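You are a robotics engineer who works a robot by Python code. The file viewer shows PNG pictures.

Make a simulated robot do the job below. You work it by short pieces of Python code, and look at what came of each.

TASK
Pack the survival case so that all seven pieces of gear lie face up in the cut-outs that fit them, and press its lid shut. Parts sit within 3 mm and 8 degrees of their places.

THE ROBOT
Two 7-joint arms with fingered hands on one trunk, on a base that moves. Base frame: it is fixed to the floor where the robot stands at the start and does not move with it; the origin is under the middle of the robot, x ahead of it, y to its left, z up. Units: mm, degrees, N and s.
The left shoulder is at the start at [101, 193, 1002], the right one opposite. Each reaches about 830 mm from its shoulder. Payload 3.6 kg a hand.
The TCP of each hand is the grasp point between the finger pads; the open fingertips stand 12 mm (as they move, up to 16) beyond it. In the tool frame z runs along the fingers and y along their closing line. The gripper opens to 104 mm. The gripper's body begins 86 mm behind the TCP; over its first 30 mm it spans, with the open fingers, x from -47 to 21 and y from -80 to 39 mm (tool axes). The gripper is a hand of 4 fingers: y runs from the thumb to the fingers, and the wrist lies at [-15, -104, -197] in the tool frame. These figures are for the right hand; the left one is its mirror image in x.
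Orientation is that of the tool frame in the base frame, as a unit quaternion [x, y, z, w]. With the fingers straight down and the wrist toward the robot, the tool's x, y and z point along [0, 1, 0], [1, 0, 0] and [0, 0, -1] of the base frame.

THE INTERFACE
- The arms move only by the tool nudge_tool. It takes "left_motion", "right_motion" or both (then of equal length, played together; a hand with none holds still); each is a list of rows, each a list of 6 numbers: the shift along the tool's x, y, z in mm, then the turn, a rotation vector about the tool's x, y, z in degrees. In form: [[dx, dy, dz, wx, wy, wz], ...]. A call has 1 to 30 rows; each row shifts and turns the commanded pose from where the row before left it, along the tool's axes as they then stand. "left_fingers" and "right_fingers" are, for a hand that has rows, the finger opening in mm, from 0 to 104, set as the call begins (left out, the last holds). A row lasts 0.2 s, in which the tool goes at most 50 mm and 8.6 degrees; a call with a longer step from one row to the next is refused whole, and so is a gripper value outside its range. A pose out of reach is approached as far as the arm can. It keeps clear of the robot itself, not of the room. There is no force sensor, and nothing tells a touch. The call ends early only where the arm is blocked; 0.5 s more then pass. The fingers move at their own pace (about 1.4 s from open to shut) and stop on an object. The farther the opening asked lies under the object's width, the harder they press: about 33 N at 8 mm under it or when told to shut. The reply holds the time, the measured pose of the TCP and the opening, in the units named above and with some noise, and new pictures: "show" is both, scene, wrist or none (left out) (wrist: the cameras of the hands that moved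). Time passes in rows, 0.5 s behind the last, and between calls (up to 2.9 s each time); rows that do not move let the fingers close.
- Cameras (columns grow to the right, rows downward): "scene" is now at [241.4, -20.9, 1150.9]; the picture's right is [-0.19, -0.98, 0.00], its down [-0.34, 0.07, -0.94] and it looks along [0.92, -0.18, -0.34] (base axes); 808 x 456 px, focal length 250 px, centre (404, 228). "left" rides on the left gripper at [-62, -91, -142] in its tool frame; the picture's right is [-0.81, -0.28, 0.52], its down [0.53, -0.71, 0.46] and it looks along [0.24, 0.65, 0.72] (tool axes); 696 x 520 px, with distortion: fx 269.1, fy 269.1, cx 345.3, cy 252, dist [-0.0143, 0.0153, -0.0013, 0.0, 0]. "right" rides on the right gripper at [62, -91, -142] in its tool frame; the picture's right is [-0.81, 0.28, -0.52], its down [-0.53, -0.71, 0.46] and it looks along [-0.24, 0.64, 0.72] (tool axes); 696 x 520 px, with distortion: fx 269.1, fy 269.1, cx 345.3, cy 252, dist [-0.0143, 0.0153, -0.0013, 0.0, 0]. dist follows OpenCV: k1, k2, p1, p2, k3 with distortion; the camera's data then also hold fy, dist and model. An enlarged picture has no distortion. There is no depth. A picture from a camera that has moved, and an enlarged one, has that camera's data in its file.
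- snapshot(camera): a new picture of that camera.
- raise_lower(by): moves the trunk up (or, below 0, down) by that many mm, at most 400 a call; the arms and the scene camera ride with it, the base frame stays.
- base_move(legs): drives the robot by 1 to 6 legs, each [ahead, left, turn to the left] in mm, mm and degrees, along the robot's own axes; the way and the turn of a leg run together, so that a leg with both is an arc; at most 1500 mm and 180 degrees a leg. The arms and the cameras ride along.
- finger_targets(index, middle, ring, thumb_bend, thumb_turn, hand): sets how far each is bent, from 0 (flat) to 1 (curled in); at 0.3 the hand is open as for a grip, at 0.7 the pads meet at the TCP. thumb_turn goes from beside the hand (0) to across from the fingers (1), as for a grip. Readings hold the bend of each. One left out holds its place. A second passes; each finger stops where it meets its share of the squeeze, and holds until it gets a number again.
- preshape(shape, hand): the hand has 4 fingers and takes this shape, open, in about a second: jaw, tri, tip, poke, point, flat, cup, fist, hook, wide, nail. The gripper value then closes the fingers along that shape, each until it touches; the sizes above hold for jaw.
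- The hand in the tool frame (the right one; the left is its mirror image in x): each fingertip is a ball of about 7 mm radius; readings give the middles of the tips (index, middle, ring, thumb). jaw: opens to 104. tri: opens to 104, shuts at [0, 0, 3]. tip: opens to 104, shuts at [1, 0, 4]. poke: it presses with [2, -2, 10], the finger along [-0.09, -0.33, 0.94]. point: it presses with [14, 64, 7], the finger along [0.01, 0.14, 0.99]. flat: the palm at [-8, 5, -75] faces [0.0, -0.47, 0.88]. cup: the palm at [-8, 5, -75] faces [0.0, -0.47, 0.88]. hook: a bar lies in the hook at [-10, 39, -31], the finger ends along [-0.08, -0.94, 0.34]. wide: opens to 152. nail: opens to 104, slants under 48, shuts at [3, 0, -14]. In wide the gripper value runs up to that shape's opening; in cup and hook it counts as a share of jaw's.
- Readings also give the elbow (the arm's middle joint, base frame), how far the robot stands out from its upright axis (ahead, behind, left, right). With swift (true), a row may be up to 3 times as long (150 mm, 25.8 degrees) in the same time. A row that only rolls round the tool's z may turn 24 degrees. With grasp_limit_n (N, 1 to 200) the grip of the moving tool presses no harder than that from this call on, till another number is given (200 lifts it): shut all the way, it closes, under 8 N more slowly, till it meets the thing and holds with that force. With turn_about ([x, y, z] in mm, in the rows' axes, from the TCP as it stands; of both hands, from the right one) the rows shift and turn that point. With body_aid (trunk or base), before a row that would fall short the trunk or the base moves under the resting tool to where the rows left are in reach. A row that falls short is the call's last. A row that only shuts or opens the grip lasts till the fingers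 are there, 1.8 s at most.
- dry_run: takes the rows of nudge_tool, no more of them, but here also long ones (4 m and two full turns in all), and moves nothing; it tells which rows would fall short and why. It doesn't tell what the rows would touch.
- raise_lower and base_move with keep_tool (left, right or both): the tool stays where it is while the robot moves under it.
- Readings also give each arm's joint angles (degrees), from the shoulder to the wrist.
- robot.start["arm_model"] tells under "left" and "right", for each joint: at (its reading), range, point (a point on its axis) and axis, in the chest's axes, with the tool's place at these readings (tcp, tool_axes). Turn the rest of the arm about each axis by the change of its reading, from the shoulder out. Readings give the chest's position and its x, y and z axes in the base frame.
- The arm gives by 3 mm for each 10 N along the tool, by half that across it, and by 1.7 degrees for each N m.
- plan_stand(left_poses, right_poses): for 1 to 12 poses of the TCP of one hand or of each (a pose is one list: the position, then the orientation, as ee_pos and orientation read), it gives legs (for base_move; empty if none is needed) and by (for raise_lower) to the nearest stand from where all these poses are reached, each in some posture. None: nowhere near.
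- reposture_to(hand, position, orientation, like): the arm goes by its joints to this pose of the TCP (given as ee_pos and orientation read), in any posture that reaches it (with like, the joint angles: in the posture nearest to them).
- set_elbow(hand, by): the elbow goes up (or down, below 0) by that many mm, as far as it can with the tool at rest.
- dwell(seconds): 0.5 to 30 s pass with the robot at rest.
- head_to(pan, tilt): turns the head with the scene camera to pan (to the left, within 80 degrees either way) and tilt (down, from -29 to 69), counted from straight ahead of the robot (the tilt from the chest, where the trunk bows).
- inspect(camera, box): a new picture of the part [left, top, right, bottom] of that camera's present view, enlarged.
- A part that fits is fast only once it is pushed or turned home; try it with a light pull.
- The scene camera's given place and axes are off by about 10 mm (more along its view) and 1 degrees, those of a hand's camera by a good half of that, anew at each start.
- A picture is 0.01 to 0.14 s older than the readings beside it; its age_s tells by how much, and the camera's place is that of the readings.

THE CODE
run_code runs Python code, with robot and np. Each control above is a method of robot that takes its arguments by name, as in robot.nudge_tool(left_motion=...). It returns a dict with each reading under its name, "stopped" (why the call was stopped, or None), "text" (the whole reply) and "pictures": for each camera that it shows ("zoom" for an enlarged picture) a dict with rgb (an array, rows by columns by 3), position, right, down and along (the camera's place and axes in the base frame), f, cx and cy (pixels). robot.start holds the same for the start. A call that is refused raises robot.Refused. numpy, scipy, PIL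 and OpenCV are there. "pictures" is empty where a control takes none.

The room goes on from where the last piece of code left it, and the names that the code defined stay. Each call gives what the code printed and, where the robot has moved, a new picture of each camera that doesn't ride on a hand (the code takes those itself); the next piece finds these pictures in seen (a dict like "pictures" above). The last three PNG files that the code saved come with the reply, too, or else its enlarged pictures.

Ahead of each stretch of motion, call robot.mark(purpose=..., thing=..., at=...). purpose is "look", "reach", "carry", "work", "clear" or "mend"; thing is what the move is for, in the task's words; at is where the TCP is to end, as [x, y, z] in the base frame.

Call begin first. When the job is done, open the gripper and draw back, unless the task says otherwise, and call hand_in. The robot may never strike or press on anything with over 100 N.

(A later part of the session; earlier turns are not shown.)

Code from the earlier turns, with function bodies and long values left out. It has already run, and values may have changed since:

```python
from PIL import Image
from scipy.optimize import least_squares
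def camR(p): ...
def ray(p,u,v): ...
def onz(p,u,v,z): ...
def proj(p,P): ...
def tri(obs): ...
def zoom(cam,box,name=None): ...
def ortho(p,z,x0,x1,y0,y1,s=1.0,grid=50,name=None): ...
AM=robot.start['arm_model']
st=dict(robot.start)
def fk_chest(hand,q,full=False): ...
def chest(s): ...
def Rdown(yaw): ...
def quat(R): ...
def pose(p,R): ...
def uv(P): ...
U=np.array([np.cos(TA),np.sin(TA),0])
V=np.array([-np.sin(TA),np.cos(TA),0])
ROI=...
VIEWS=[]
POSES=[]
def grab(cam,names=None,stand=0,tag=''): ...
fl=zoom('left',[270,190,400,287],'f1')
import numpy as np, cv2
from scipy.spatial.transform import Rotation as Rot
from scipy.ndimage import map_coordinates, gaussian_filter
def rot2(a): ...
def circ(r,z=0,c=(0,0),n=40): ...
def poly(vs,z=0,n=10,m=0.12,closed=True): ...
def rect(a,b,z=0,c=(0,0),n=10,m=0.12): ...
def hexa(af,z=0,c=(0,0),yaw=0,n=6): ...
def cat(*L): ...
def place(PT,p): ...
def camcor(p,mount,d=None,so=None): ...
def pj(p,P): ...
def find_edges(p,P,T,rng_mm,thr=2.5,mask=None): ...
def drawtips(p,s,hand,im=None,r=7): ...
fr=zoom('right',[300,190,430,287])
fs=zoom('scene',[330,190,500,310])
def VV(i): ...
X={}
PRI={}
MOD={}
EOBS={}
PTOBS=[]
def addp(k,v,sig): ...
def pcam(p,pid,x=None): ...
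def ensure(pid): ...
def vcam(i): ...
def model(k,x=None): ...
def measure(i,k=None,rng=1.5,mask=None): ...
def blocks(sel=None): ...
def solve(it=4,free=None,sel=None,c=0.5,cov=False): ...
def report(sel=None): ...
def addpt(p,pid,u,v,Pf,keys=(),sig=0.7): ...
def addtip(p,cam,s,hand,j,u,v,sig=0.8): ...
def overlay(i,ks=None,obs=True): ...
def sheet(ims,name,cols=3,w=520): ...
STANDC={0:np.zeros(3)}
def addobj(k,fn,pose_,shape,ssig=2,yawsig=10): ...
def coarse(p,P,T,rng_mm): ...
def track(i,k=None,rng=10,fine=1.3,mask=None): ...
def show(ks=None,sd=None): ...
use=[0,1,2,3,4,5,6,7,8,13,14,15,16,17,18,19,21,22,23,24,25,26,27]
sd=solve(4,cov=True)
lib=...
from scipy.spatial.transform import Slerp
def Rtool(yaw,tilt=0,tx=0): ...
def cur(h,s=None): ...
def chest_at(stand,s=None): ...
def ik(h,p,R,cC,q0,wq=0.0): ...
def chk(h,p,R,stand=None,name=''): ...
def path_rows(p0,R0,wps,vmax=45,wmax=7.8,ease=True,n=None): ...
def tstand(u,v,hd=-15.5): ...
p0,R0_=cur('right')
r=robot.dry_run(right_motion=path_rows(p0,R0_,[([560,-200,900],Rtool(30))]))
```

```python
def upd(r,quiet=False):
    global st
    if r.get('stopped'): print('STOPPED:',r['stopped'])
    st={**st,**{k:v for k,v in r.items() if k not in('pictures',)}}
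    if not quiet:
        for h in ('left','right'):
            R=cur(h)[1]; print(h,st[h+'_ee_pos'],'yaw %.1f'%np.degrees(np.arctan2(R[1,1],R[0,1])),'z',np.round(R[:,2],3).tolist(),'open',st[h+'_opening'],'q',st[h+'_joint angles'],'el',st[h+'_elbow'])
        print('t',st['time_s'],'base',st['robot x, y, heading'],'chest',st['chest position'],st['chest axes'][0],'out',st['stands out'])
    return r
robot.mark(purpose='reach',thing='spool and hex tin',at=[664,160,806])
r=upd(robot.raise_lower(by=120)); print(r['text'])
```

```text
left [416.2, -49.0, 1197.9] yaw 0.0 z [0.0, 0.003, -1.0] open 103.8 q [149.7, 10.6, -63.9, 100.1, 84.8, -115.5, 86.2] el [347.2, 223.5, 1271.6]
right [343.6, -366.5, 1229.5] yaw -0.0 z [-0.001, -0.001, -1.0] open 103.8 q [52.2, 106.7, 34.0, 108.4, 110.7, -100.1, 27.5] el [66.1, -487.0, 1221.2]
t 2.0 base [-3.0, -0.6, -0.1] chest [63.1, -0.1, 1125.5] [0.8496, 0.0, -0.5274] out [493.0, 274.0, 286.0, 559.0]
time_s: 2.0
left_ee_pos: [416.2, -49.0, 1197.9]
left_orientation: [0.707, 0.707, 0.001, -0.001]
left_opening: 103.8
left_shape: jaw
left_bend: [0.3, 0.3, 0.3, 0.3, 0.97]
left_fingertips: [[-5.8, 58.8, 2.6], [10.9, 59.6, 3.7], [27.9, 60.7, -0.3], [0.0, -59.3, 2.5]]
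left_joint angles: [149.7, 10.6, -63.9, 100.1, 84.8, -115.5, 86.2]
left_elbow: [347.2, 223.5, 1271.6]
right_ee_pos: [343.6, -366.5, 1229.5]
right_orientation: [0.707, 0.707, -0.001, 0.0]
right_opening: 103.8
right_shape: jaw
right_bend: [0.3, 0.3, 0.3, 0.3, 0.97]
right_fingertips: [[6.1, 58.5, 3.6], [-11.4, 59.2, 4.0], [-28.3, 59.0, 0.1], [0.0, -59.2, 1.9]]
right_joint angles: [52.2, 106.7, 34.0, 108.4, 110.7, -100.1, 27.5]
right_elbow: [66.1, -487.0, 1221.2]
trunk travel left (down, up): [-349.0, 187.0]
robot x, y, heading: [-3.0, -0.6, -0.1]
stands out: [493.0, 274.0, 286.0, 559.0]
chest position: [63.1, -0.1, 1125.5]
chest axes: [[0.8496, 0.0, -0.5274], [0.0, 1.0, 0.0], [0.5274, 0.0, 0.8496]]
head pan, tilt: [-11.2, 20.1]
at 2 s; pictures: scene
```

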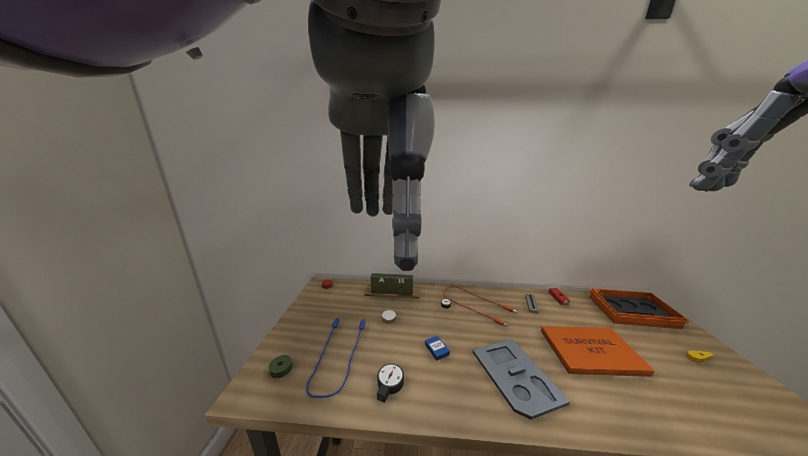

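```python
n0=len(VIEWS)
names=['spool','hex','compass','candle','matches','btn','tray','lid','case']
for cam in ['scene','left','right']: print(cam,grab(cam,names))
S1=POSES[3]['full']
d=ray(S1,660,18); o=S1['position']; t=(945-o@U)/(d@U); print('bracket',uv(o+d*t))
ci=[i for i in range(n0,len(VIEWS)) if VIEWS[i]['obj']=='case'][0]
Image.fromarray(VV(ci)['rgb']).save('m1.png')
sheet([POSES[4]['full']['rgb'],POSES[5]['full']['rgb']],'m2',2,696)
```

```text
scene (3, [(33, 'spool'), (34, 'hex'), (35, 'compass'), (36, 'candle'), (37, 'matches'), (38, 'btn'), (39, 'tray'), (40, 'lid'), (41, 'case')])
left (4, [(42, 'spool'), (43, 'hex'), (44, 'compass'), (45, 'candle'), (46, 'matches'), (47, 'btn'), (48, 'tray')])
right (5, [(49, 'spool'), (50, 'hex'), (51, 'compass'), (52, 'candle'), (53, 'matches'), (54, 'btn'), (55, 'tray'), (56, 'lid'), (57, 'case')])
bracket [ 945.  -487.2 1518.3]
at 2 s; pictures: m1.png, m2.png
```

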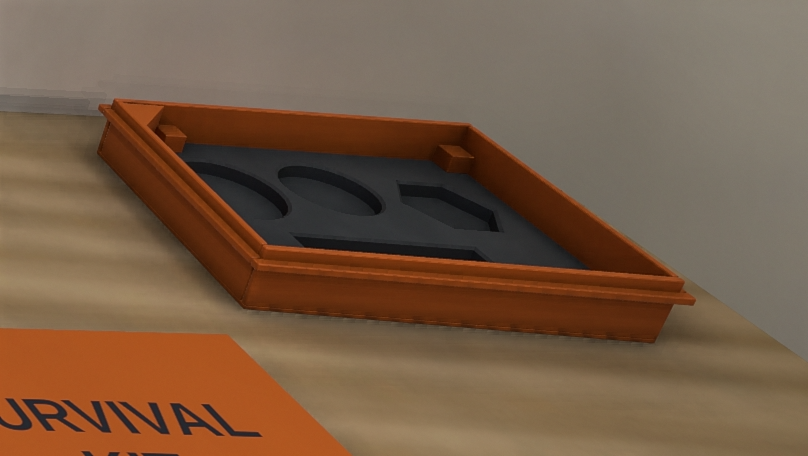

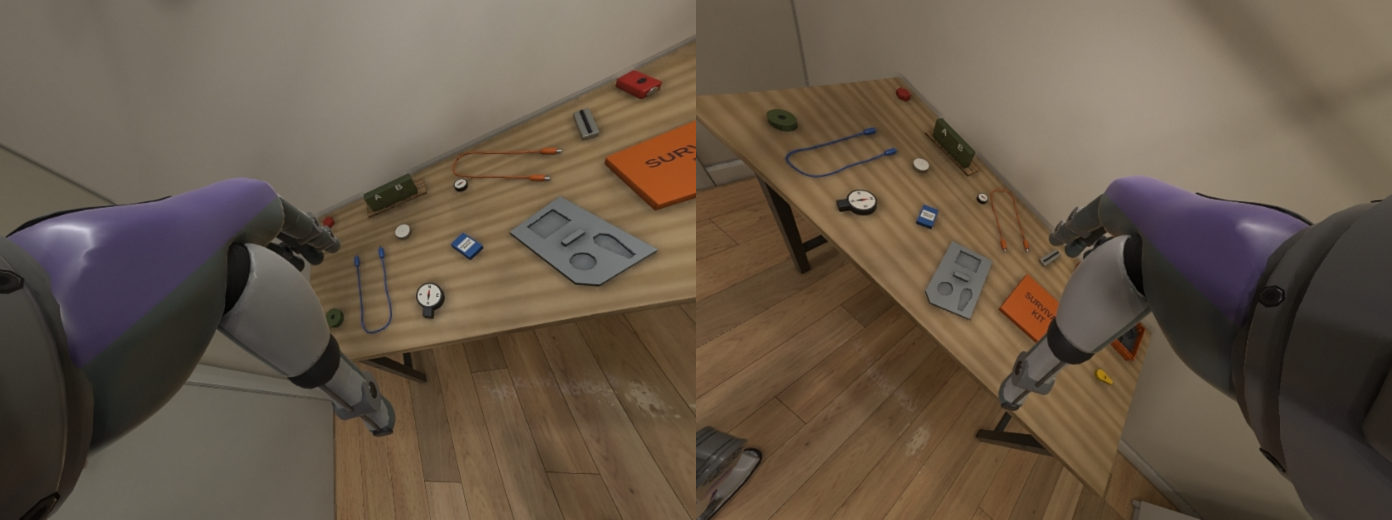

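```python
def ingest(idx,rng=8,verbose=True):
    o=[]
    for i in idx: o.append('%d %s %s'%(i,VIEWS[i]['obj'],track(i,rng=rng)))
    if verbose: print('; '.join(o).replace('np.float64',''))
    solve(4,c=1.5)
    for i in idx: measure(i,rng=1.0)
    return solve(3,cov=True)
sd=ingest([33,34,35,36,37,38,39,40,44,45,46,47,48,49,50,51,52,53,54,55]); report(lambda i,k:i>32); show(sd=sd)
ortho(vcam(41),807,590,760,-880,-690,5,10,'o1');
```

```text
33 spool ([0.7, 1.1], (5.3), 56); 34 hex ([0.6, 1.1], (4.6), 36); 35 compass ([0.0, 0.7], (13.1), 40); 36 candle ([0.0, 0.9], (9.3), 40); 37 matches ([0.0, 0.8], (9.6), 64); 38 btn ([0.0, 1.0], (13.1), 40); 39 tray ([-0.4, 0.4], (7.8), 70); 40 lid ([-0.9, 1.9], (5.5), 64); 44 compass ([-0.7, -0.3], (13.1), 40); 45 candle ([-0.4, 0.4], (9.6), 40); 46 matches ([-1.1, -0.4], (9.3), 64); 47 btn ([-1.2, 0.4], (13.1), 40); 48 tray ([-2.3, -1.1], (7.7), 66); 49 spool ([-0.4, 1.8], (5.1), 55); 50 hex ([-1.0, 1.9], (4.3), 36); 51 compass ([-0.4, 0.7], (13.1), 40); 52 candle ([-0.9, 1.3], (9.4), 40); 53 matches ([-0.8, 0.8], (8.9), 64); 54 btn ([-0.9, 1.4], (13.1), 40); 55 tray ([-0.8, 0.8], (7.4), 70)
33:spool 56 0.05; 34:hex 36 0.08; 35:compass 40 0.03; 36:candle 40 0.15; 37:matches 64 0.03; 38:btn 40 0.03; 39:tray 70 0.06; 40:lid 64 0.17; 44:compass 40 0.07; 45:candle 40 0.08; 46:matches 64 0.01; 47:btn 40 0.04; 48:tray 69 0.09; 49:spool 55 0.06; 50:hex 36 0.10; 51:compass 40 0.03; 52:candle 40 0.19; 53:matches 64 0.05; 54:btn 40 0.04; 55:tray 70 0.06;
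m_scene [-4.48, -5.88, 3.02, -0.53, 0.61, -0.28]  +-[1.14, 0.73, 1.23, 0.14, 0.23, 0.14]
m_left [-2.09, -3.02, 7.33, 0.85, -0.21, 0.17]  +-[0.79, 0.76, 1.29, 0.18, 0.18, 0.16]
m_right [2.16, -0.53, -6.92, -0.23, -0.82, 0.23]  +-[0.95, 0.82, 1.58, 0.18, 0.17, 0.16]
spool [659.55, 156.32, 812.92, 0.0] [22.1, 5.9] +-[2.0, 1.55, 1.93, 0.01]
hex [963.93, 83.88, 812.82, 29.09] [32.1] +-[2.82, 2.39, 2.28, 1.59]
compass [583.49, -69.08, 817.88, -0.0] [23.2] +-[1.44, 0.95, 1.38, 0.01]
candle [768.02, -92.86, 811.68, -0.0] [18.6] +-[1.82, 1.51, 1.66, 0.01]
btn [793.18, -266.19, 810.59, 0.0] [12.7] +-[1.95, 1.63, 1.72, 0.01]
matches [642.37, -187.56, 811.57, 14.12] [52.1, 36.0, 21.2, 29.1] +-[1.54, 1.1, 1.44, 0.42]
tray [545.43, -328.58, 806.87, 185.78] [159.1, 108.8, 19.7] +-[1.6, 0.98, 1.45, 0.26]
lid [567.96, -541.09, 814.11, 76.67] [174.2, 123.9] +-[2.47, 2.15, 2.3, 0.34]
steel [756.5, -521.5, 802.0, -27.5] [78.0, 23.5] +-[30.0, 30.0, 15.0, 10.0]
at 2 s; pictures: o1.png
```

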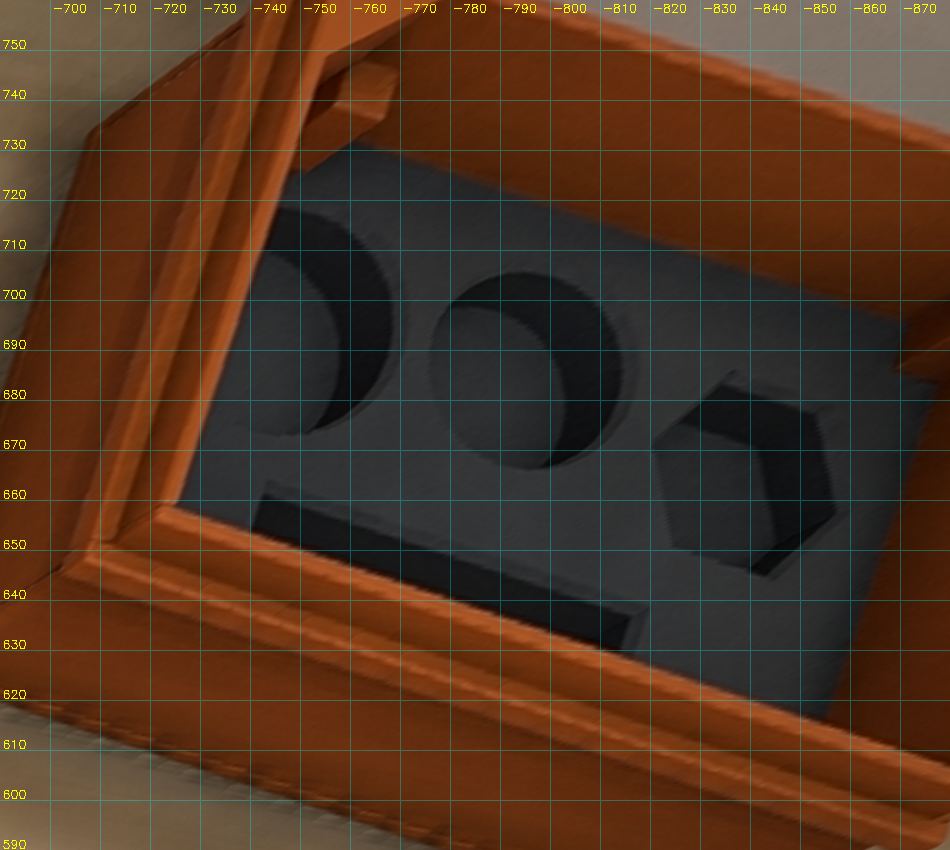

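```python
for A in [tstand(240,190),tstand(280,190),tstand(280,130),[250,60,0]]:
    print(np.round(A))
    chk('left',[964,84,806],Rtool(-91,20),A,'hex')
    for y in (20,45,70): chk('right',[660,156,806],Rtool(y),A,'spool %d'%y)
for Cc in [tstand(300,-500),tstand(330,-560),tstand(330,-500,-25)]:
    print(np.round(Cc))
    chk('left',[665,-838,812],Rtool(-79,20),Cc,'hex')
    for y in (20,45,70): chk('right',[697,-746,812],Rtool(y),Cc,'spool %d'%y)
    chk('left',[768,-93,806],Rtool(-20),Cc,'candle')
    chk('left',[686,-795,812],Rtool(-30),Cc,'candle in')
    chk('left',[545,-329,815],Rtool(5.8),Cc,'tray')
    chk('left',[665,-785,835],Rtool(-109),Cc,'tray in')
    chk('right',[505,-765,805],Rtool(84),Cc,'whistle')
    chk('right',[508,-362,805],Rtool(5.8),Cc,'whistle in')
```

```text
[282. 119. -16.]
hex left err 0.0 margin 57 [ 89  34 -54  71  77 -58 -59] elbow [685 367 982]
spool 20 right err 0.0 margin 20 [ 80   8 -81 123  20 -95  60] elbow [ 536 -167  911]
spool 45 right err 0.0 margin 23 [ 87  15 -82 121  37 -76  39] elbow [ 544 -206  941]
spool 70 right err 0.0 margin 29 [ 89  17 -79 115  57 -66   7] elbow [ 546 -217  951]
[321. 108. -16.]
hex left err 0.0 margin 56 [ 84  39 -51  85  74 -59 -52] elbow [705 389 971]
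spool 20 right err 0.0 margin 15 [  81    6  -87  127   19 -100   67] elbow [ 579 -169  913]
spool 45 right err 0.0 margin 17 [ 88  14 -87 127  33 -80  47] elbow [ 586 -211  942]
spool 70 right err 0.0 margin 23 [ 89  17 -83 121  52 -67  15] elbow [ 585 -227  952]
[305.  50. -16.]
hex left err 0.0 margin 55 [ 82  44 -47  82  80 -60 -61] elbow [678 357 976]
spool 20 right err 0.0 margin 12 [  65   -6  -77  116    5 -103   49] elbow [ 519 -142  862]
spool 45 right err 0.0 margin 26 [ 89   3 -88 117  33 -79  48] elbow [ 592 -212  946]
spool 70 right err 0.0 margin 28 [ 87   5 -82 112  50 -70  15] elbow [ 585 -225  941]
[250  60   0]
hex left err 0.0 margin 27 [102   5 -56  29  87 -62 -88] elbow [ 633  259 1026]
spool 20 right err 0.0 margin 21 [ 92  14 -86 120  26 -94  78] elbow [ 604 -178  963]
spool 45 right err 0.0 margin 24 [ 91  21 -83 120  35 -76  51] elbow [ 596 -215  965]
spool 70 right err 0.0 margin 29 [ 86  22 -73 115  51 -68  14] elbow [ 580 -225  946]
[ 155. -562.  -16.]
hex left err 0.0 margin 26 [ 83   3 -61  87  29 -71  -4] elbow [ 529 -472  931]
spool 20 right err 0.0 margin 43 [ 81  28 -53  99  44 -72  19] elbow [ 370 -952  940]
spool 45 right err 0.0 margin 51 [ 88  31 -60  90  69 -64 -13] elbow [ 381 -967  973]
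spool 70 right err 0.0 margin 47 [ 96  28 -66  76  91 -68 -47] elbow [ 407 -957  999]
candle left err 0.0 margin 54 [ 35  68  10  65  86 -61 -37] elbow [ 398 -125 1007]
candle in left err 0.0 margin 33 [ 93  10 -72  89  30 -80  57] elbow [ 561 -446  972]
tray left err 39.8 margin 0 [ 101  103 -104  144   27  -56   85] elbow [ 327  -87 1124]
tray in left err 0.0 margin 36 [101  13 -71  70  92 -68 -44] elbow [ 582 -434 1016]
whistle right err 0.0 margin 26 [ 81  55 -63 118  93 -67 -47] elbow [  277 -1043   994]
whistle in right err 9.8 margin 0 [  77  -23  -90   96   10 -105   78] elbow [ 412 -677  919]
[ 168. -628.  -16.]
hex left err 0.0 margin 38 [ 81  15 -62 102  32 -74  -1] elbow [ 547 -471  923]
spool 20 right err 0.0 margin 40 [ 83  23 -60 102  38 -75  29] elbow [ 403 -992  938]
spool 45 right err 0.0 margin 49 [ 90  26 -65  95  62 -64  -1] elbow [  412 -1012   969]
spool 70 right err 0.0 margin 47 [ 96  24 -69  83  86 -64 -36] elbow [  432 -1005   994]
candle left err 0.0 margin 44 [ 46  68   8  46  88 -67 -53] elbow [ 430 -198 1013]
candle in left err 0.0 margin 33 [ 90  22 -71 104  31 -82  58] elbow [ 573 -446  963]
tray left err 17.2 margin 0 [  95  119 -103  144   24  -42   79] elbow [ 265 -156 1166]
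tray in left err 0.0 margin 47 [ 99  26 -70  86  92 -68 -42] elbow [ 592 -429 1008]
whistle right err 0.0 margin 20 [ 86  48 -71 124  84 -63 -32] elbow [  323 -1092   987]
whistle in right err 60.3 margin 0 [ 68 -23 -90  95   1 -99  75] elbow [ 394 -735  892]
[ 184. -570.  -25.]
hex left err 0.0 margin 39 [ 81  18 -61 103  28 -76   7] elbow [ 588 -467  926]
spool 20 right err 0.0 margin 42 [ 83  19 -60  98  43 -73  19] elbow [ 371 -952  938]
spool 45 right err 0.0 margin 44 [ 92  21 -67  89  69 -63 -12] elbow [ 383 -972  976]
spool 70 right err 0.0 margin 40 [ 98  17 -71  75  91 -67 -47] elbow [ 408 -960 1000]
candle left err 0.0 margin 50 [ -2  61  52  71  86 -65 -40] elbow [ 405 -148  995]
candle in left err 0.0 margin 29 [ 90  24 -71 105  29 -86  66] elbow [ 617 -444  967]
tray left err 57.4 margin 0 [ 104  129 -118  144   20  -37   79] elbow [ 292 -123 1157]
tray in left err 0.0 margin 50 [ 97  31 -69  91  88 -65 -32] elbow [ 634 -414 1005]
whistle right err 0.0 margin 26 [ 88  45 -72 118  92 -67 -45] elbow [  280 -1048   989]
whistle in right err 40.6 margin 0 [  52  -23  -90  101  -13 -100   58] elbow [ 326 -684  855]
at 2 s; pictures: none, as the robot has not moved
```

```python
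def drive(target,twist=False,**kw):
    b=st['robot x, y, heading']; d=rot2(-b[2])@np.array([target[0]-b[0],target[1]-b[1],0]); th=target[2]-b[2]
    if twist and abs(th)>0.5:
        d=rot2(-th/2)@d*(np.radians(th)/2)/np.sin(np.radians(th)/2)
    print('leg',d[:2],th); return upd(robot.base_move(legs=[[float(d[0]),float(d[1]),float(th)]],**kw))
A=tstand(250,170); print(A)
robot.mark(purpose='reach',thing='spool and hex tin',at=[660,156,808])
r=drive(A)
r=upd(robot.preshape(shape='tri',hand='right'),True); print(st['right_fingertips'],st['right_bend'],st['right_opening'])
r=upd(robot.preshape(shape='tip',hand='left'),True); print(st['left_fingertips'],st['left_bend'],st['left_opening'])
```

```text
[np.float64(286.3381372354594), np.float64(97.0075830259017), -15.5]
leg [289.2  98.1] -15.4
left [685.2, -97.7, 1198.3] yaw -15.3 z [0.002, 0.001, -1.0] open 103.8 q [149.7, 10.6, -63.9, 100.1, 84.8, -115.5, 86.2] el [688.9, 183.4, 1271.2]
right [530.4, -384.3, 1229.2] yaw -15.3 z [-0.002, 0.003, -1.0] open 103.8 q [52.2, 106.6, 34.0, 108.5, 110.7, -100.1, 27.5] el [232.2, -431.3, 1222.0]
t 4.5 base [293.8, 57.3, -15.1] chest [353.7, 42.7, 1125.8] [0.8198, -0.223, -0.5275] out [494.0, 274.0, 286.0, 558.0]
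[[8.5, 57.6, 2.9], [-9.7, 58.4, 3.7], [-25.4, -6.9, -48.7], [0.0, -59.2, 1.9]] [0.31, 0.3, 0.91, 0.3, 0.97] 102.0
[[0.1, 58.0, 2.3], [9.2, -3.4, -44.4], [25.1, -6.8, -52.3], [0.0, -59.3, 2.5]] [0.31, 0.92, 0.93, 0.3, 0.97] 97.6
at 6 s; pictures: scene
```

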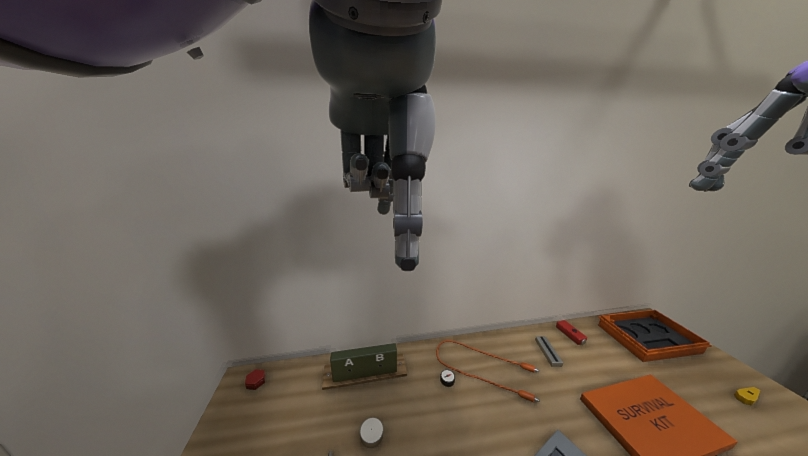

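```python
def newstand():
    k=max(STANDC)+1; b=st['robot x, y, heading']; STANDC[k]=np.array([b[0],b[1],0.]); addp(('s',k),[0,0,0],[1.5,1.5,0.15]); return k
SID=newstand()
for k in ['spool','hex','compass','candle','matches','btn','tray','lid']: ROI[k]=(X[k][:3].copy(),ROI[k][1])
ROI['case']=([665,-780,820],125); ROI['steel']=([745,-512,810],55); ROI['torch']=([755,-622,812],55); ROI['whistle']=([503,-757,810],45)
n0=len(VIEWS)
for cam in ['scene','left','right']: print(cam,grab(cam,None,SID))
sheet([POSES[-2]['full']['rgb'],POSES[-1]['full']['rgb']],'m2',2,696)
sheet([overlay(i) for i in range(n0,len(VIEWS))],'m1',6,260)
```

```text
scene (6, [(58, 'hex'), (59, 'candle'), (60, 'btn'), (61, 'lid'), (62, 'steel'), (63, 'torch'), (64, 'case'), (65, 'whistle')])
left (7, [(66, 'spool'), (67, 'hex'), (68, 'compass'), (69, 'candle'), (70, 'matches'), (71, 'btn'), (72, 'tray'), (73, 'steel'), (74, 'torch')])
right (8, [(75, 'hex'), (76, 'candle'), (77, 'matches'), (78, 'btn'), (79, 'tray'), (80, 'lid'), (81, 'steel'), (82, 'torch'), (83, 'case'), (84, 'whistle')])
at 10 s; pictures: m2.png, m1.png
```

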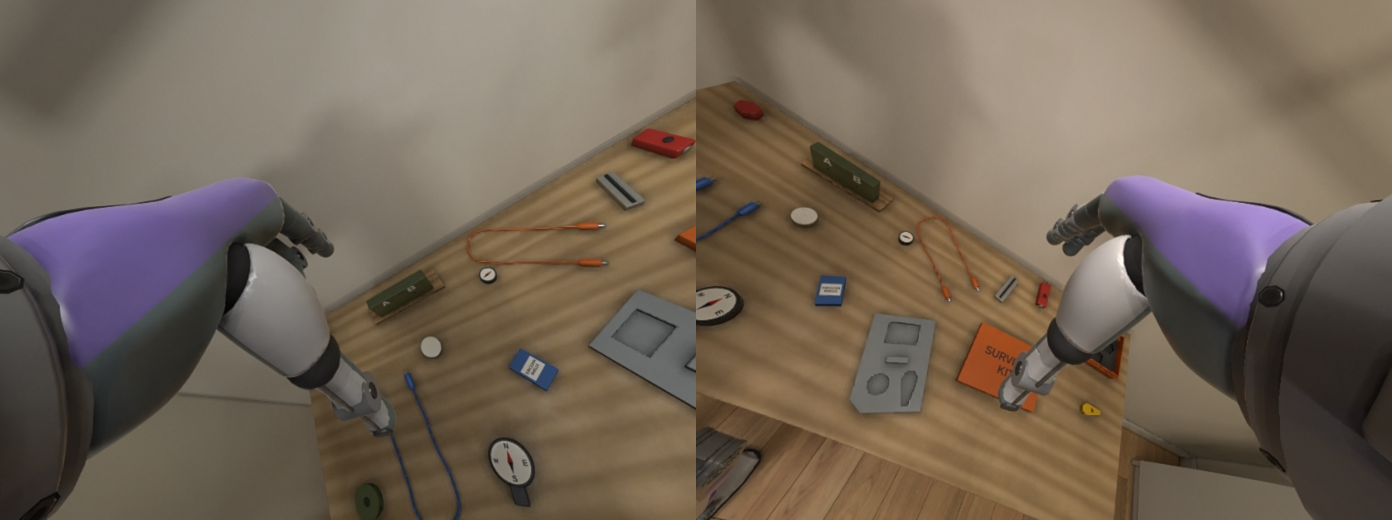

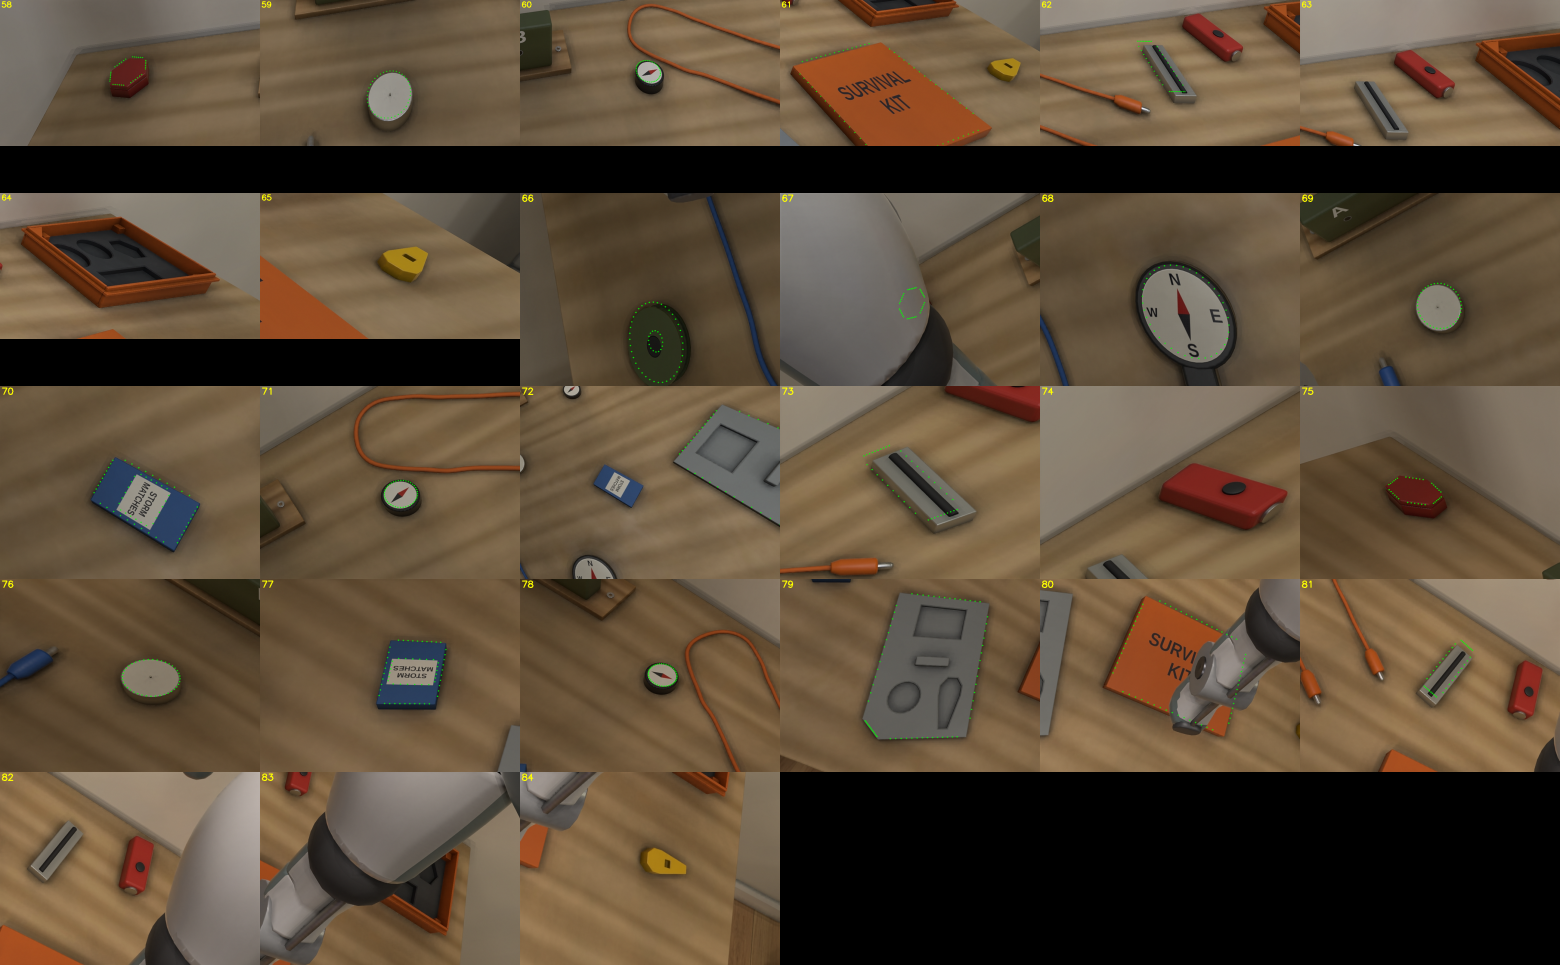

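```python
sd=ingest([58,59,60,61,66,68,69,70,71,72,75,76,77,78,79,80],verbose=False); report(lambda i,k:i>57); show(sd=sd); print(X[('s',1)])
w1=zoom('right',[400,380,696,520],'w1'); w2=zoom('scene',[200,340,335,416],'w2')
```

```text
58:hex 36 0.15; 59:candle 40 0.17; 60:btn 40 0.03; 61:lid 52 0.06; 66:spool 43 0.13; 68:compass 40 0.08; 69:candle 40 0.11; 70:matches 64 0.07; 71:btn 40 0.07; 72:tray 29 0.08; 75:hex 36 0.08; 76:candle 40 0.20; 77:matches 64 0.03; 78:btn 40 0.03; 79:tray 70 0.09; 80:lid 49 0.06;
m_scene [-5.33, -5.54, 3.65, -0.43, 0.75, -0.19]  +-[0.94, 0.56, 1.07, 0.09, 0.19, 0.1]
m_left [-2.24, -2.13, 8.34, 1.07, -0.14, 0.2]  +-[0.68, 0.56, 1.06, 0.12, 0.15, 0.13]
m_right [1.96, -0.8, -7.52, -0.27, -0.75, 0.31]  +-[0.81, 0.67, 1.29, 0.14, 0.13, 0.13]
spool [660.04, 155.4, 814.28, -0.0] [22.0, 5.9] +-[1.48, 1.2, 1.31, 0.01]
hex [964.39, 82.5, 814.08, 28.8] [32.1] +-[1.94, 1.91, 1.55, 1.13]
compass [584.23, -69.19, 818.29, -0.0] [23.2] +-[1.11, 0.82, 1.17, 0.01]
candle [768.4, -93.5, 812.43, 0.0] [18.6] +-[1.34, 1.25, 1.28, 0.01]
btn [793.62, -266.86, 811.03, -0.0] [12.7] +-[1.44, 1.33, 1.34, 0.01]
matches [643.07, -187.83, 811.71, 13.95] [52.2, 36.0, 21.1, 29.1] +-[1.17, 0.93, 1.22, 0.33]
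tray [545.93, -328.74, 806.57, 185.6] [159.2, 108.9, 19.7] +-[1.21, 0.83, 1.27, 0.21]
lid [567.16, -540.24, 814.57, 76.52] [173.7, 123.5] +-[1.64, 1.17, 1.49, 0.23]
steel [756.5, -521.5, 802.0, -27.5] [78.0, 23.5] +-[30.0, 30.0, 15.0, 10.0]
[ 1.1 -0.3  0. ]
at 12 s; pictures: w1.png, w2.png
```

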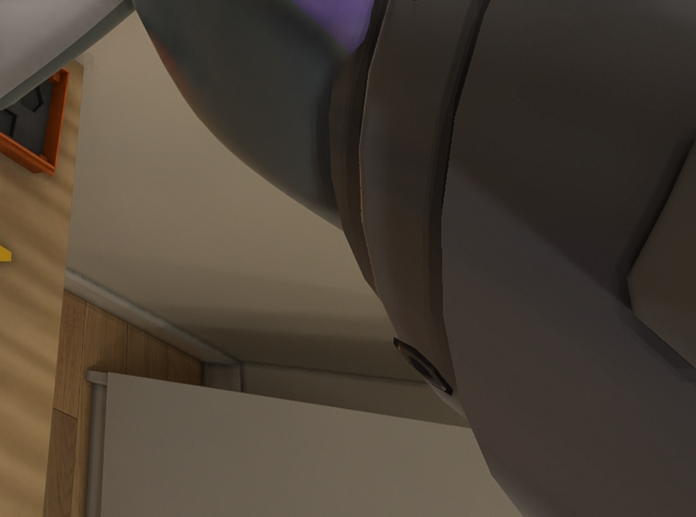

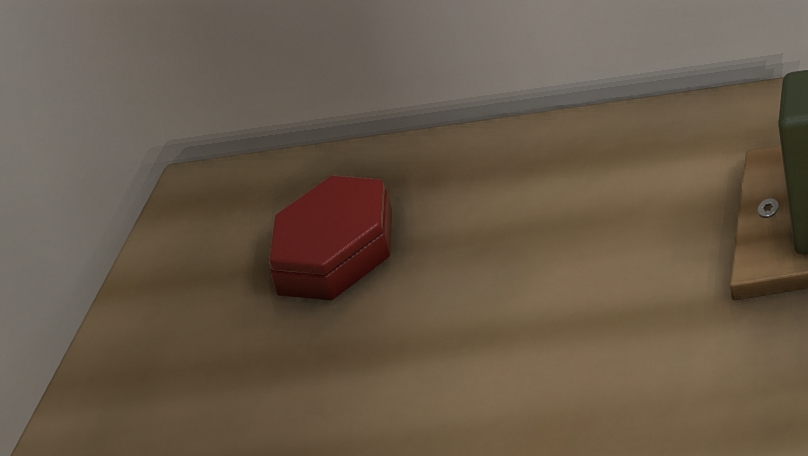

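```python
def cc(p,cam): return camcor(p,X['m_'+cam])
q1=cc(w1,'right'); q2=cc(w2,'scene')
print('board foot',uv(onz(q1,90,378,0)),uv(onz(q1,86,510,0)),'wall',uv(onz(q1,65,291,0)),uv(onz(q1,203,362,0)))
def height_at(q,u,v,xy):
    d=ray(q,u,v); o=q['position']; t=((np.array(xy)-o[:2])@d[:2])/(d[:2]@d[:2]); return o[2]+t*d[2]
for top,bot in [((324,275),(333,299)),((270,271),(276,296))]:
    pass
P=onz(q2,324,266,X['hex'][2]); print('hex corner',P,height_at(q2,333,299,P[:2]))
# matches and tray in first scene views
qm=vcam(4); Pm,_=place(poly([[26.1,18],[-26.1,18],[-26.1,-18],[26.1,-18]],n=1,m=0),X['matches']); print(pj(qm,Pm))
im=qm['rgb'].copy()
for z in (797,799,801):
    Q=Pm.copy();Q[:,2]=z; print(z,pj(qm,Q).round(0).tolist())
Image.fromarray(cv2.resize(im[130:330,280:520],None,fx=4,fy=4,interpolation=cv2.INTER_CUBIC)).save('m1.png')
for z in (798,800): print('table back edge',uv(onz(q2,168,165,z)),uv(onz(q2,775,79,z)),uv(onz(q1,83,65,z)),'hex',uv(X['hex'][:3]))
q=cc(robot.start['pictures']['scene'],'scene')
```

```text
board foot [  776.7 -1559.3     0. ] [  553.  -1567.7     0. ] wall [  921.8 -1464.4     0. ] [  919.9 -1942.9     0. ]
hex corner [944.1  82.9 814.1] 799.0624653856097
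[[320.7 182. ]
 [404.9 276.1]
 [494.6 243.7]
 [405.4 154.7]]
797 [[319.0, 216.0], [402.0, 312.0], [491.0, 279.0], [403.0, 188.0]]
799 [[319.0, 211.0], [402.0, 307.0], [491.0, 274.0], [403.0, 184.0]]
801 [[319.0, 207.0], [403.0, 302.0], [492.0, 269.0], [404.0, 179.0]]
table back edge [954.9 407.9 798. ] [951.8 196.9 798. ] [ 940.5 -713.1  798. ] hex [907.3 337.2 814.1]
table back edge [952.9 406.7 800. ] [949.9 196.6 800. ] [ 939.  -711.2  800. ] hex [907.3 337.2 814.1]
at 12 s; pictures: m1.png
```

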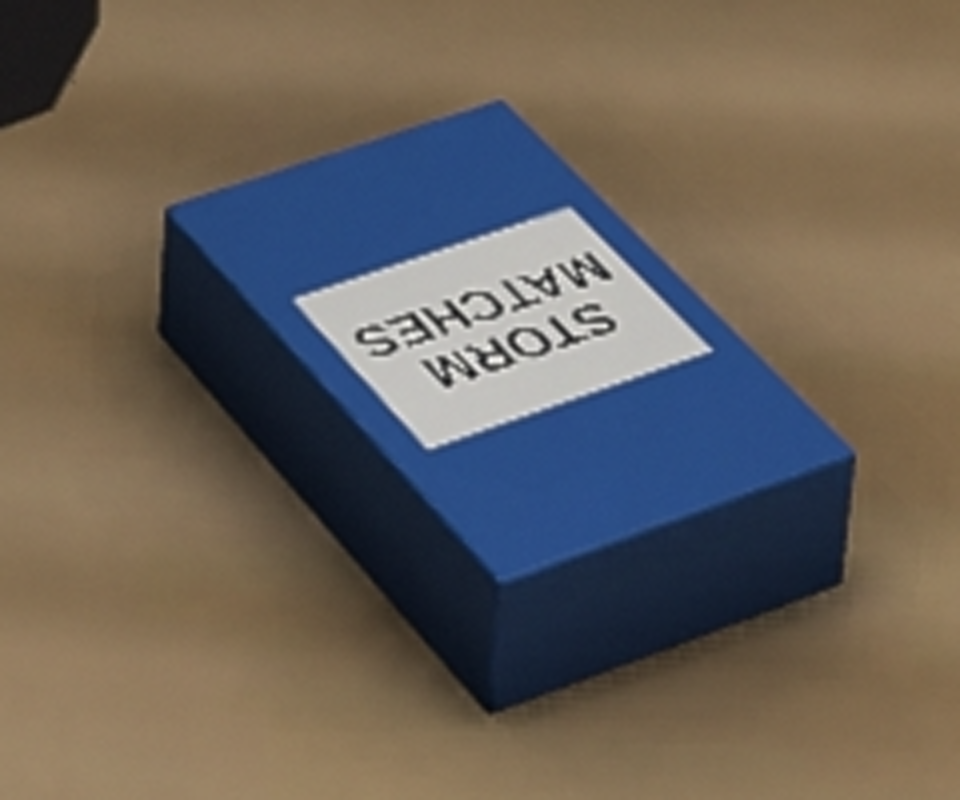

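```python
ZT=799.
def move(left=None,right=None,lf=None,rf=None,dry=False,vmax=45,wmax=7.8,n=None,quiet=False,**kw):
    W={'left':left,'right':right}; W={h:w for h,w in W.items() if w is not None}
    N=n or max(len(path_rows(*cur(h),w,vmax,wmax)) for h,w in W.items())
    a={h+'_motion':path_rows(*cur(h),w,vmax,wmax,n=N) for h,w in W.items()}
    if dry:
        r=robot.dry_run(**a); print(N,'rows:',r['text']); return r
    if lf is not None: a['left_fingers']=lf
    if rf is not None: a['right_fingers']=rf
    r=upd(robot.nudge_tool(**a,**kw),quiet)
    for h,w in W.items():
        p,R=cur(h); print(h,'err',np.round(p-w[-1][0],1),np.round(np.degrees(Rot.from_matrix(R@w[-1][1].T).as_rotvec()),2).tolist(),'tips',st[h+'_fingertips'],'open',st[h+'_opening'])
    return r
RL=Rtool(-91.2,20); RR=Rtool(45)
hx=X['hex'][:3]; sp=X['spool'][:3]
Lw=[([810,10,1060],Rtool(-55,10)),(hx-RL[:,2]*90,RL)]
Rw=[([600,-230,1000],Rtool(10)),(sp+[0,0,90],RR)]
r=move(Lw,Rw,dry=True)
```

```text
17 rows: right hand would fall short: row 7, 8, 9, 10, 16, 17 (row 7: joint 4 at its end (1 is at the shoulder); short by 32.0 mm and 3.0 degrees; another posture of the arm reaches the last pose; with body_aid the robot looks for a place from which the rows are in reach)
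left fingertips at the last pose, as now bent (base frame): [[932.0, 25.0, 896.0], [924.0, 87.0, 945.0], [937.0, 90.0, 959.0], [934.0, 143.0, 896.0]]
right fingertips at the last pose, as now bent (base frame): [[695.0, 202.0, 901.0], [707.0, 191.0, 900.0], [672.0, 133.0, 959.0], [617.0, 113.0, 902.0]]
at 14 s; pictures: scene
```

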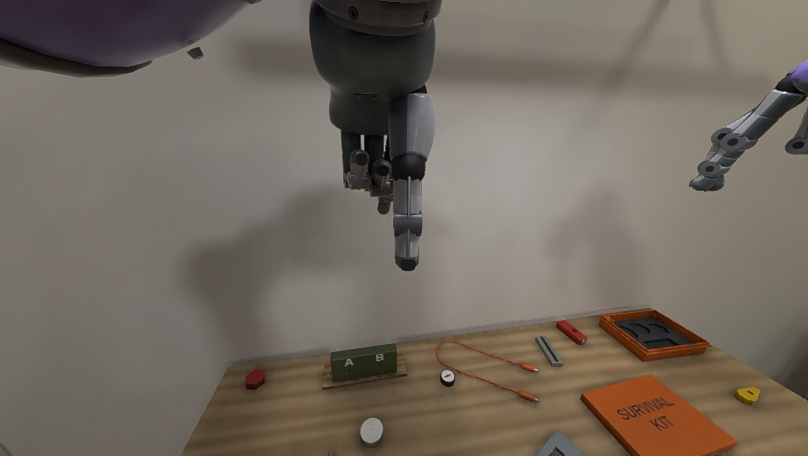

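```python
for yaw in (45,60,70):
    RR=Rtool(yaw)
    Rw=[([690,-330,1060],Rtool(5)),([740,-100,940],Rtool(30)),(sp+[0,0,70],RR)]
    r=move(Lw,Rw,dry=True); chk('right',sp+[0,0,70],RR)
```

```text
19 rows: right hand would fall short: row 15, 16, 17, 18, 19 (row 15: joint 2 at its end (1 is at the shoulder); short by 39.0 mm and 2.0 degrees; another posture of the arm reaches the last pose; with body_aid the robot looks for a place from which the rows are in reach)
left fingertips at the last pose, as now bent (base frame): [[932.0, 25.0, 896.0], [924.0, 87.0, 945.0], [938.0, 90.0, 959.0], [934.0, 143.0, 896.0]]
right fingertips at the last pose, as now bent (base frame): [[695.0, 202.0, 881.0], [707.0, 191.0, 880.0], [672.0, 133.0, 939.0], [617.0, 113.0, 882.0]]
 right err 0.0 margin 25 [109   3 -87 119  49 -77  56] elbow [ 617 -216 1045]
19 rows: right hand would fall short: row 15, 16, 17, 18, 19 (row 15: joint 2 at its end (1 is at the shoulder); short by 33.0 mm and 4.0 degrees; another posture of the arm reaches the last pose; with body_aid the robot looks for a place from which the rows are in reach)
left fingertips at the last pose, as now bent (base frame): [[932.0, 25.0, 896.0], [924.0, 87.0, 945.0], [938.0, 90.0, 959.0], [934.0, 143.0, 896.0]]
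right fingertips at the last pose, as now bent (base frame): [[681.0, 209.0, 881.0], [696.0, 202.0, 880.0], [677.0, 137.0, 939.0], [629.0, 103.0, 882.0]]
 right err 0.0 margin 28 [104   5 -83 116  56 -72  34] elbow [ 609 -226 1025]
19 rows: right hand would fall short: row 15, 16, 17, 18, 19 (row 15: joint 2 at its end (1 is at the shoulder); short by 29.0 mm and 4.0 degrees; another posture of the arm reaches the last pose; with body_aid the robot looks for a place from which the rows are in reach)
left fingertips at the last pose, as now bent (base frame): [[932.0, 25.0, 896.0], [924.0, 87.0, 945.0], [938.0, 90.0, 959.0], [934.0, 143.0, 896.0]]
right fingertips at the last pose, as now bent (base frame): [[672.0, 212.0, 881.0], [688.0, 208.0, 880.0], [680.0, 140.0, 939.0], [639.0, 99.0, 882.0]]
 right err 0.0 margin 29 [102   6 -80 114  63 -70  20] elbow [ 606 -228 1016]
at 16 s; pictures: scene
```

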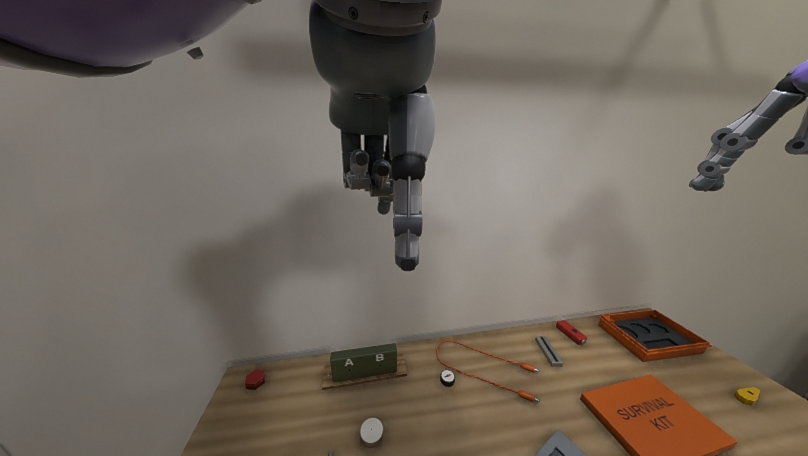

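```python
def jpath(h,q0,q1,n=8):
    c,C=chest(st)
    for t in np.linspace(0,1,n+1):
        p,A,P=fk_chest(h,np.array(q0)*(1-t)+np.array(q1)*t,True); print(np.round(C@p+c),'wrist',np.round(C@P[5]+c),'elbow',np.round(C@P[3]+c))
RR=Rtool(55); qR=chk('right',sp+[0,0,80],RR)
jpath('right',st['right_joint angles'],qR)
robot.mark(purpose='reach',thing='hex tin',at=[float(x) for x in hx-[0,0,2]])
r=move(left=Lw,lf=50)
```

```text
right err 0.0 margin 26 [105   4 -81 118  54 -76  41] elbow [ 611 -221 1027]
[ 528. -384. 1231.] wrist [ 424. -371. 1428.] elbow [ 229. -428. 1222.]
[ 562. -412. 1158.] wrist [ 457. -429. 1354.] elbow [ 248. -450. 1155.]
[ 611. -399. 1083.] wrist [ 510. -446. 1277.] elbow [ 286. -458. 1093.]
[ 665. -346. 1019.] wrist [ 574. -420. 1210.] elbow [ 340. -452. 1042.]
[ 713. -260.  974.] wrist [ 635. -354. 1161.] elbow [ 403. -430. 1006.]
[ 742. -151.  947.] wrist [ 678. -256. 1134.] elbow [ 468. -393.  989.]
[742. -36. 931.] wrist [ 690. -143. 1120.] elbow [ 528. -344.  989.]
[712.  71. 917.] wrist [ 666.  -32. 1110.] elbow [ 577. -286. 1003.]
[660. 155. 894.] wrist [ 612.   61. 1092.] elbow [ 611. -221. 1027.]
left [932.6, 84.1, 898.2] yaw -91.1 z [0.337, -0.007, -0.941] open 47.6 q [106.2, 53.2, -72.3, 91.2, 93.2, -55.6, -49.7] el [678.6, 395.8, 1067.5]
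right [530.2, -384.3, 1229.7] yaw -15.3 z [-0.001, 0.002, -1.0] open 102.0 q [52.2, 106.7, 34.0, 108.4, 110.7, -100.1, 27.5] el [230.8, -429.7, 1221.4]
t 19.4 base [294.1, 57.3, -15.1] chest [353.8, 42.7, 1125.7] [0.8198, -0.223, -0.5274] out [644.0, 274.0, 498.0, 558.0]
left err [-1.   1.  -0.5] [-0.04, 0.3, 0.14] tips [[0.0, 31.9, 3.9], [8.7, -3.6, -47.1], [24.5, -7.1, -54.4], [1.0, -32.7, 2.8]] open 47.6
at 19 s; pictures: scene
```

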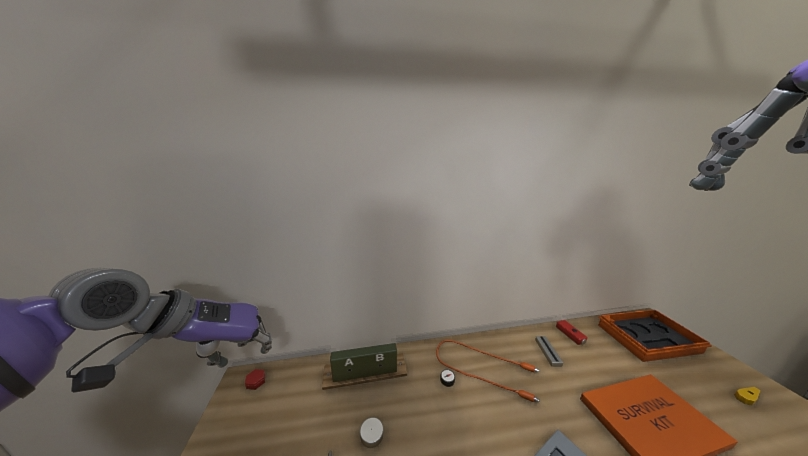

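```python
robot.mark(purpose='reach',thing='spool',at=[float(x) for x in sp])
r=upd(robot.reposture_to(hand='right',position=[float(x) for x in sp+[0,0,80]],orientation=quat(RR),like=[float(x) for x in qR]))
n0=len(VIEWS)
for cam in ['left','right']: print(cam,grab(cam,['spool','hex','compass','candle','matches','btn','tray'],SID))
sheet([POSES[-2]['full']['rgb'],POSES[-1]['full']['rgb']],'m2',2,696)
sheet([overlay(i) for i in range(n0,len(VIEWS))],'m1',4,348)
```

```text
left [932.3, 84.1, 897.9] yaw -91.0 z [0.337, -0.005, -0.941] open 47.6 q [106.2, 53.1, -72.5, 91.2, 93.1, -55.5, -49.6] el [678.2, 394.0, 1068.5]
right [659.4, 155.9, 893.4] yaw 54.8 z [0.005, -0.006, -1.0] open 102.0 q [102.8, 3.7, -80.1, 118.1, 52.9, -77.8, 39.7] el [610.5, -219.4, 1018.7]
t 22.9 base [294.1, 57.3, -15.1] chest [356.1, 43.6, 1125.6] [0.8204, -0.2233, -0.5264] out [644.0, 274.0, 498.0, 260.0]
left (9, [(85, 'hex'), (86, 'candle'), (87, 'btn')])
right (10, [(88, 'spool'), (89, 'hex')])
at 23 s; pictures: scene, m2.png, m1.png
```

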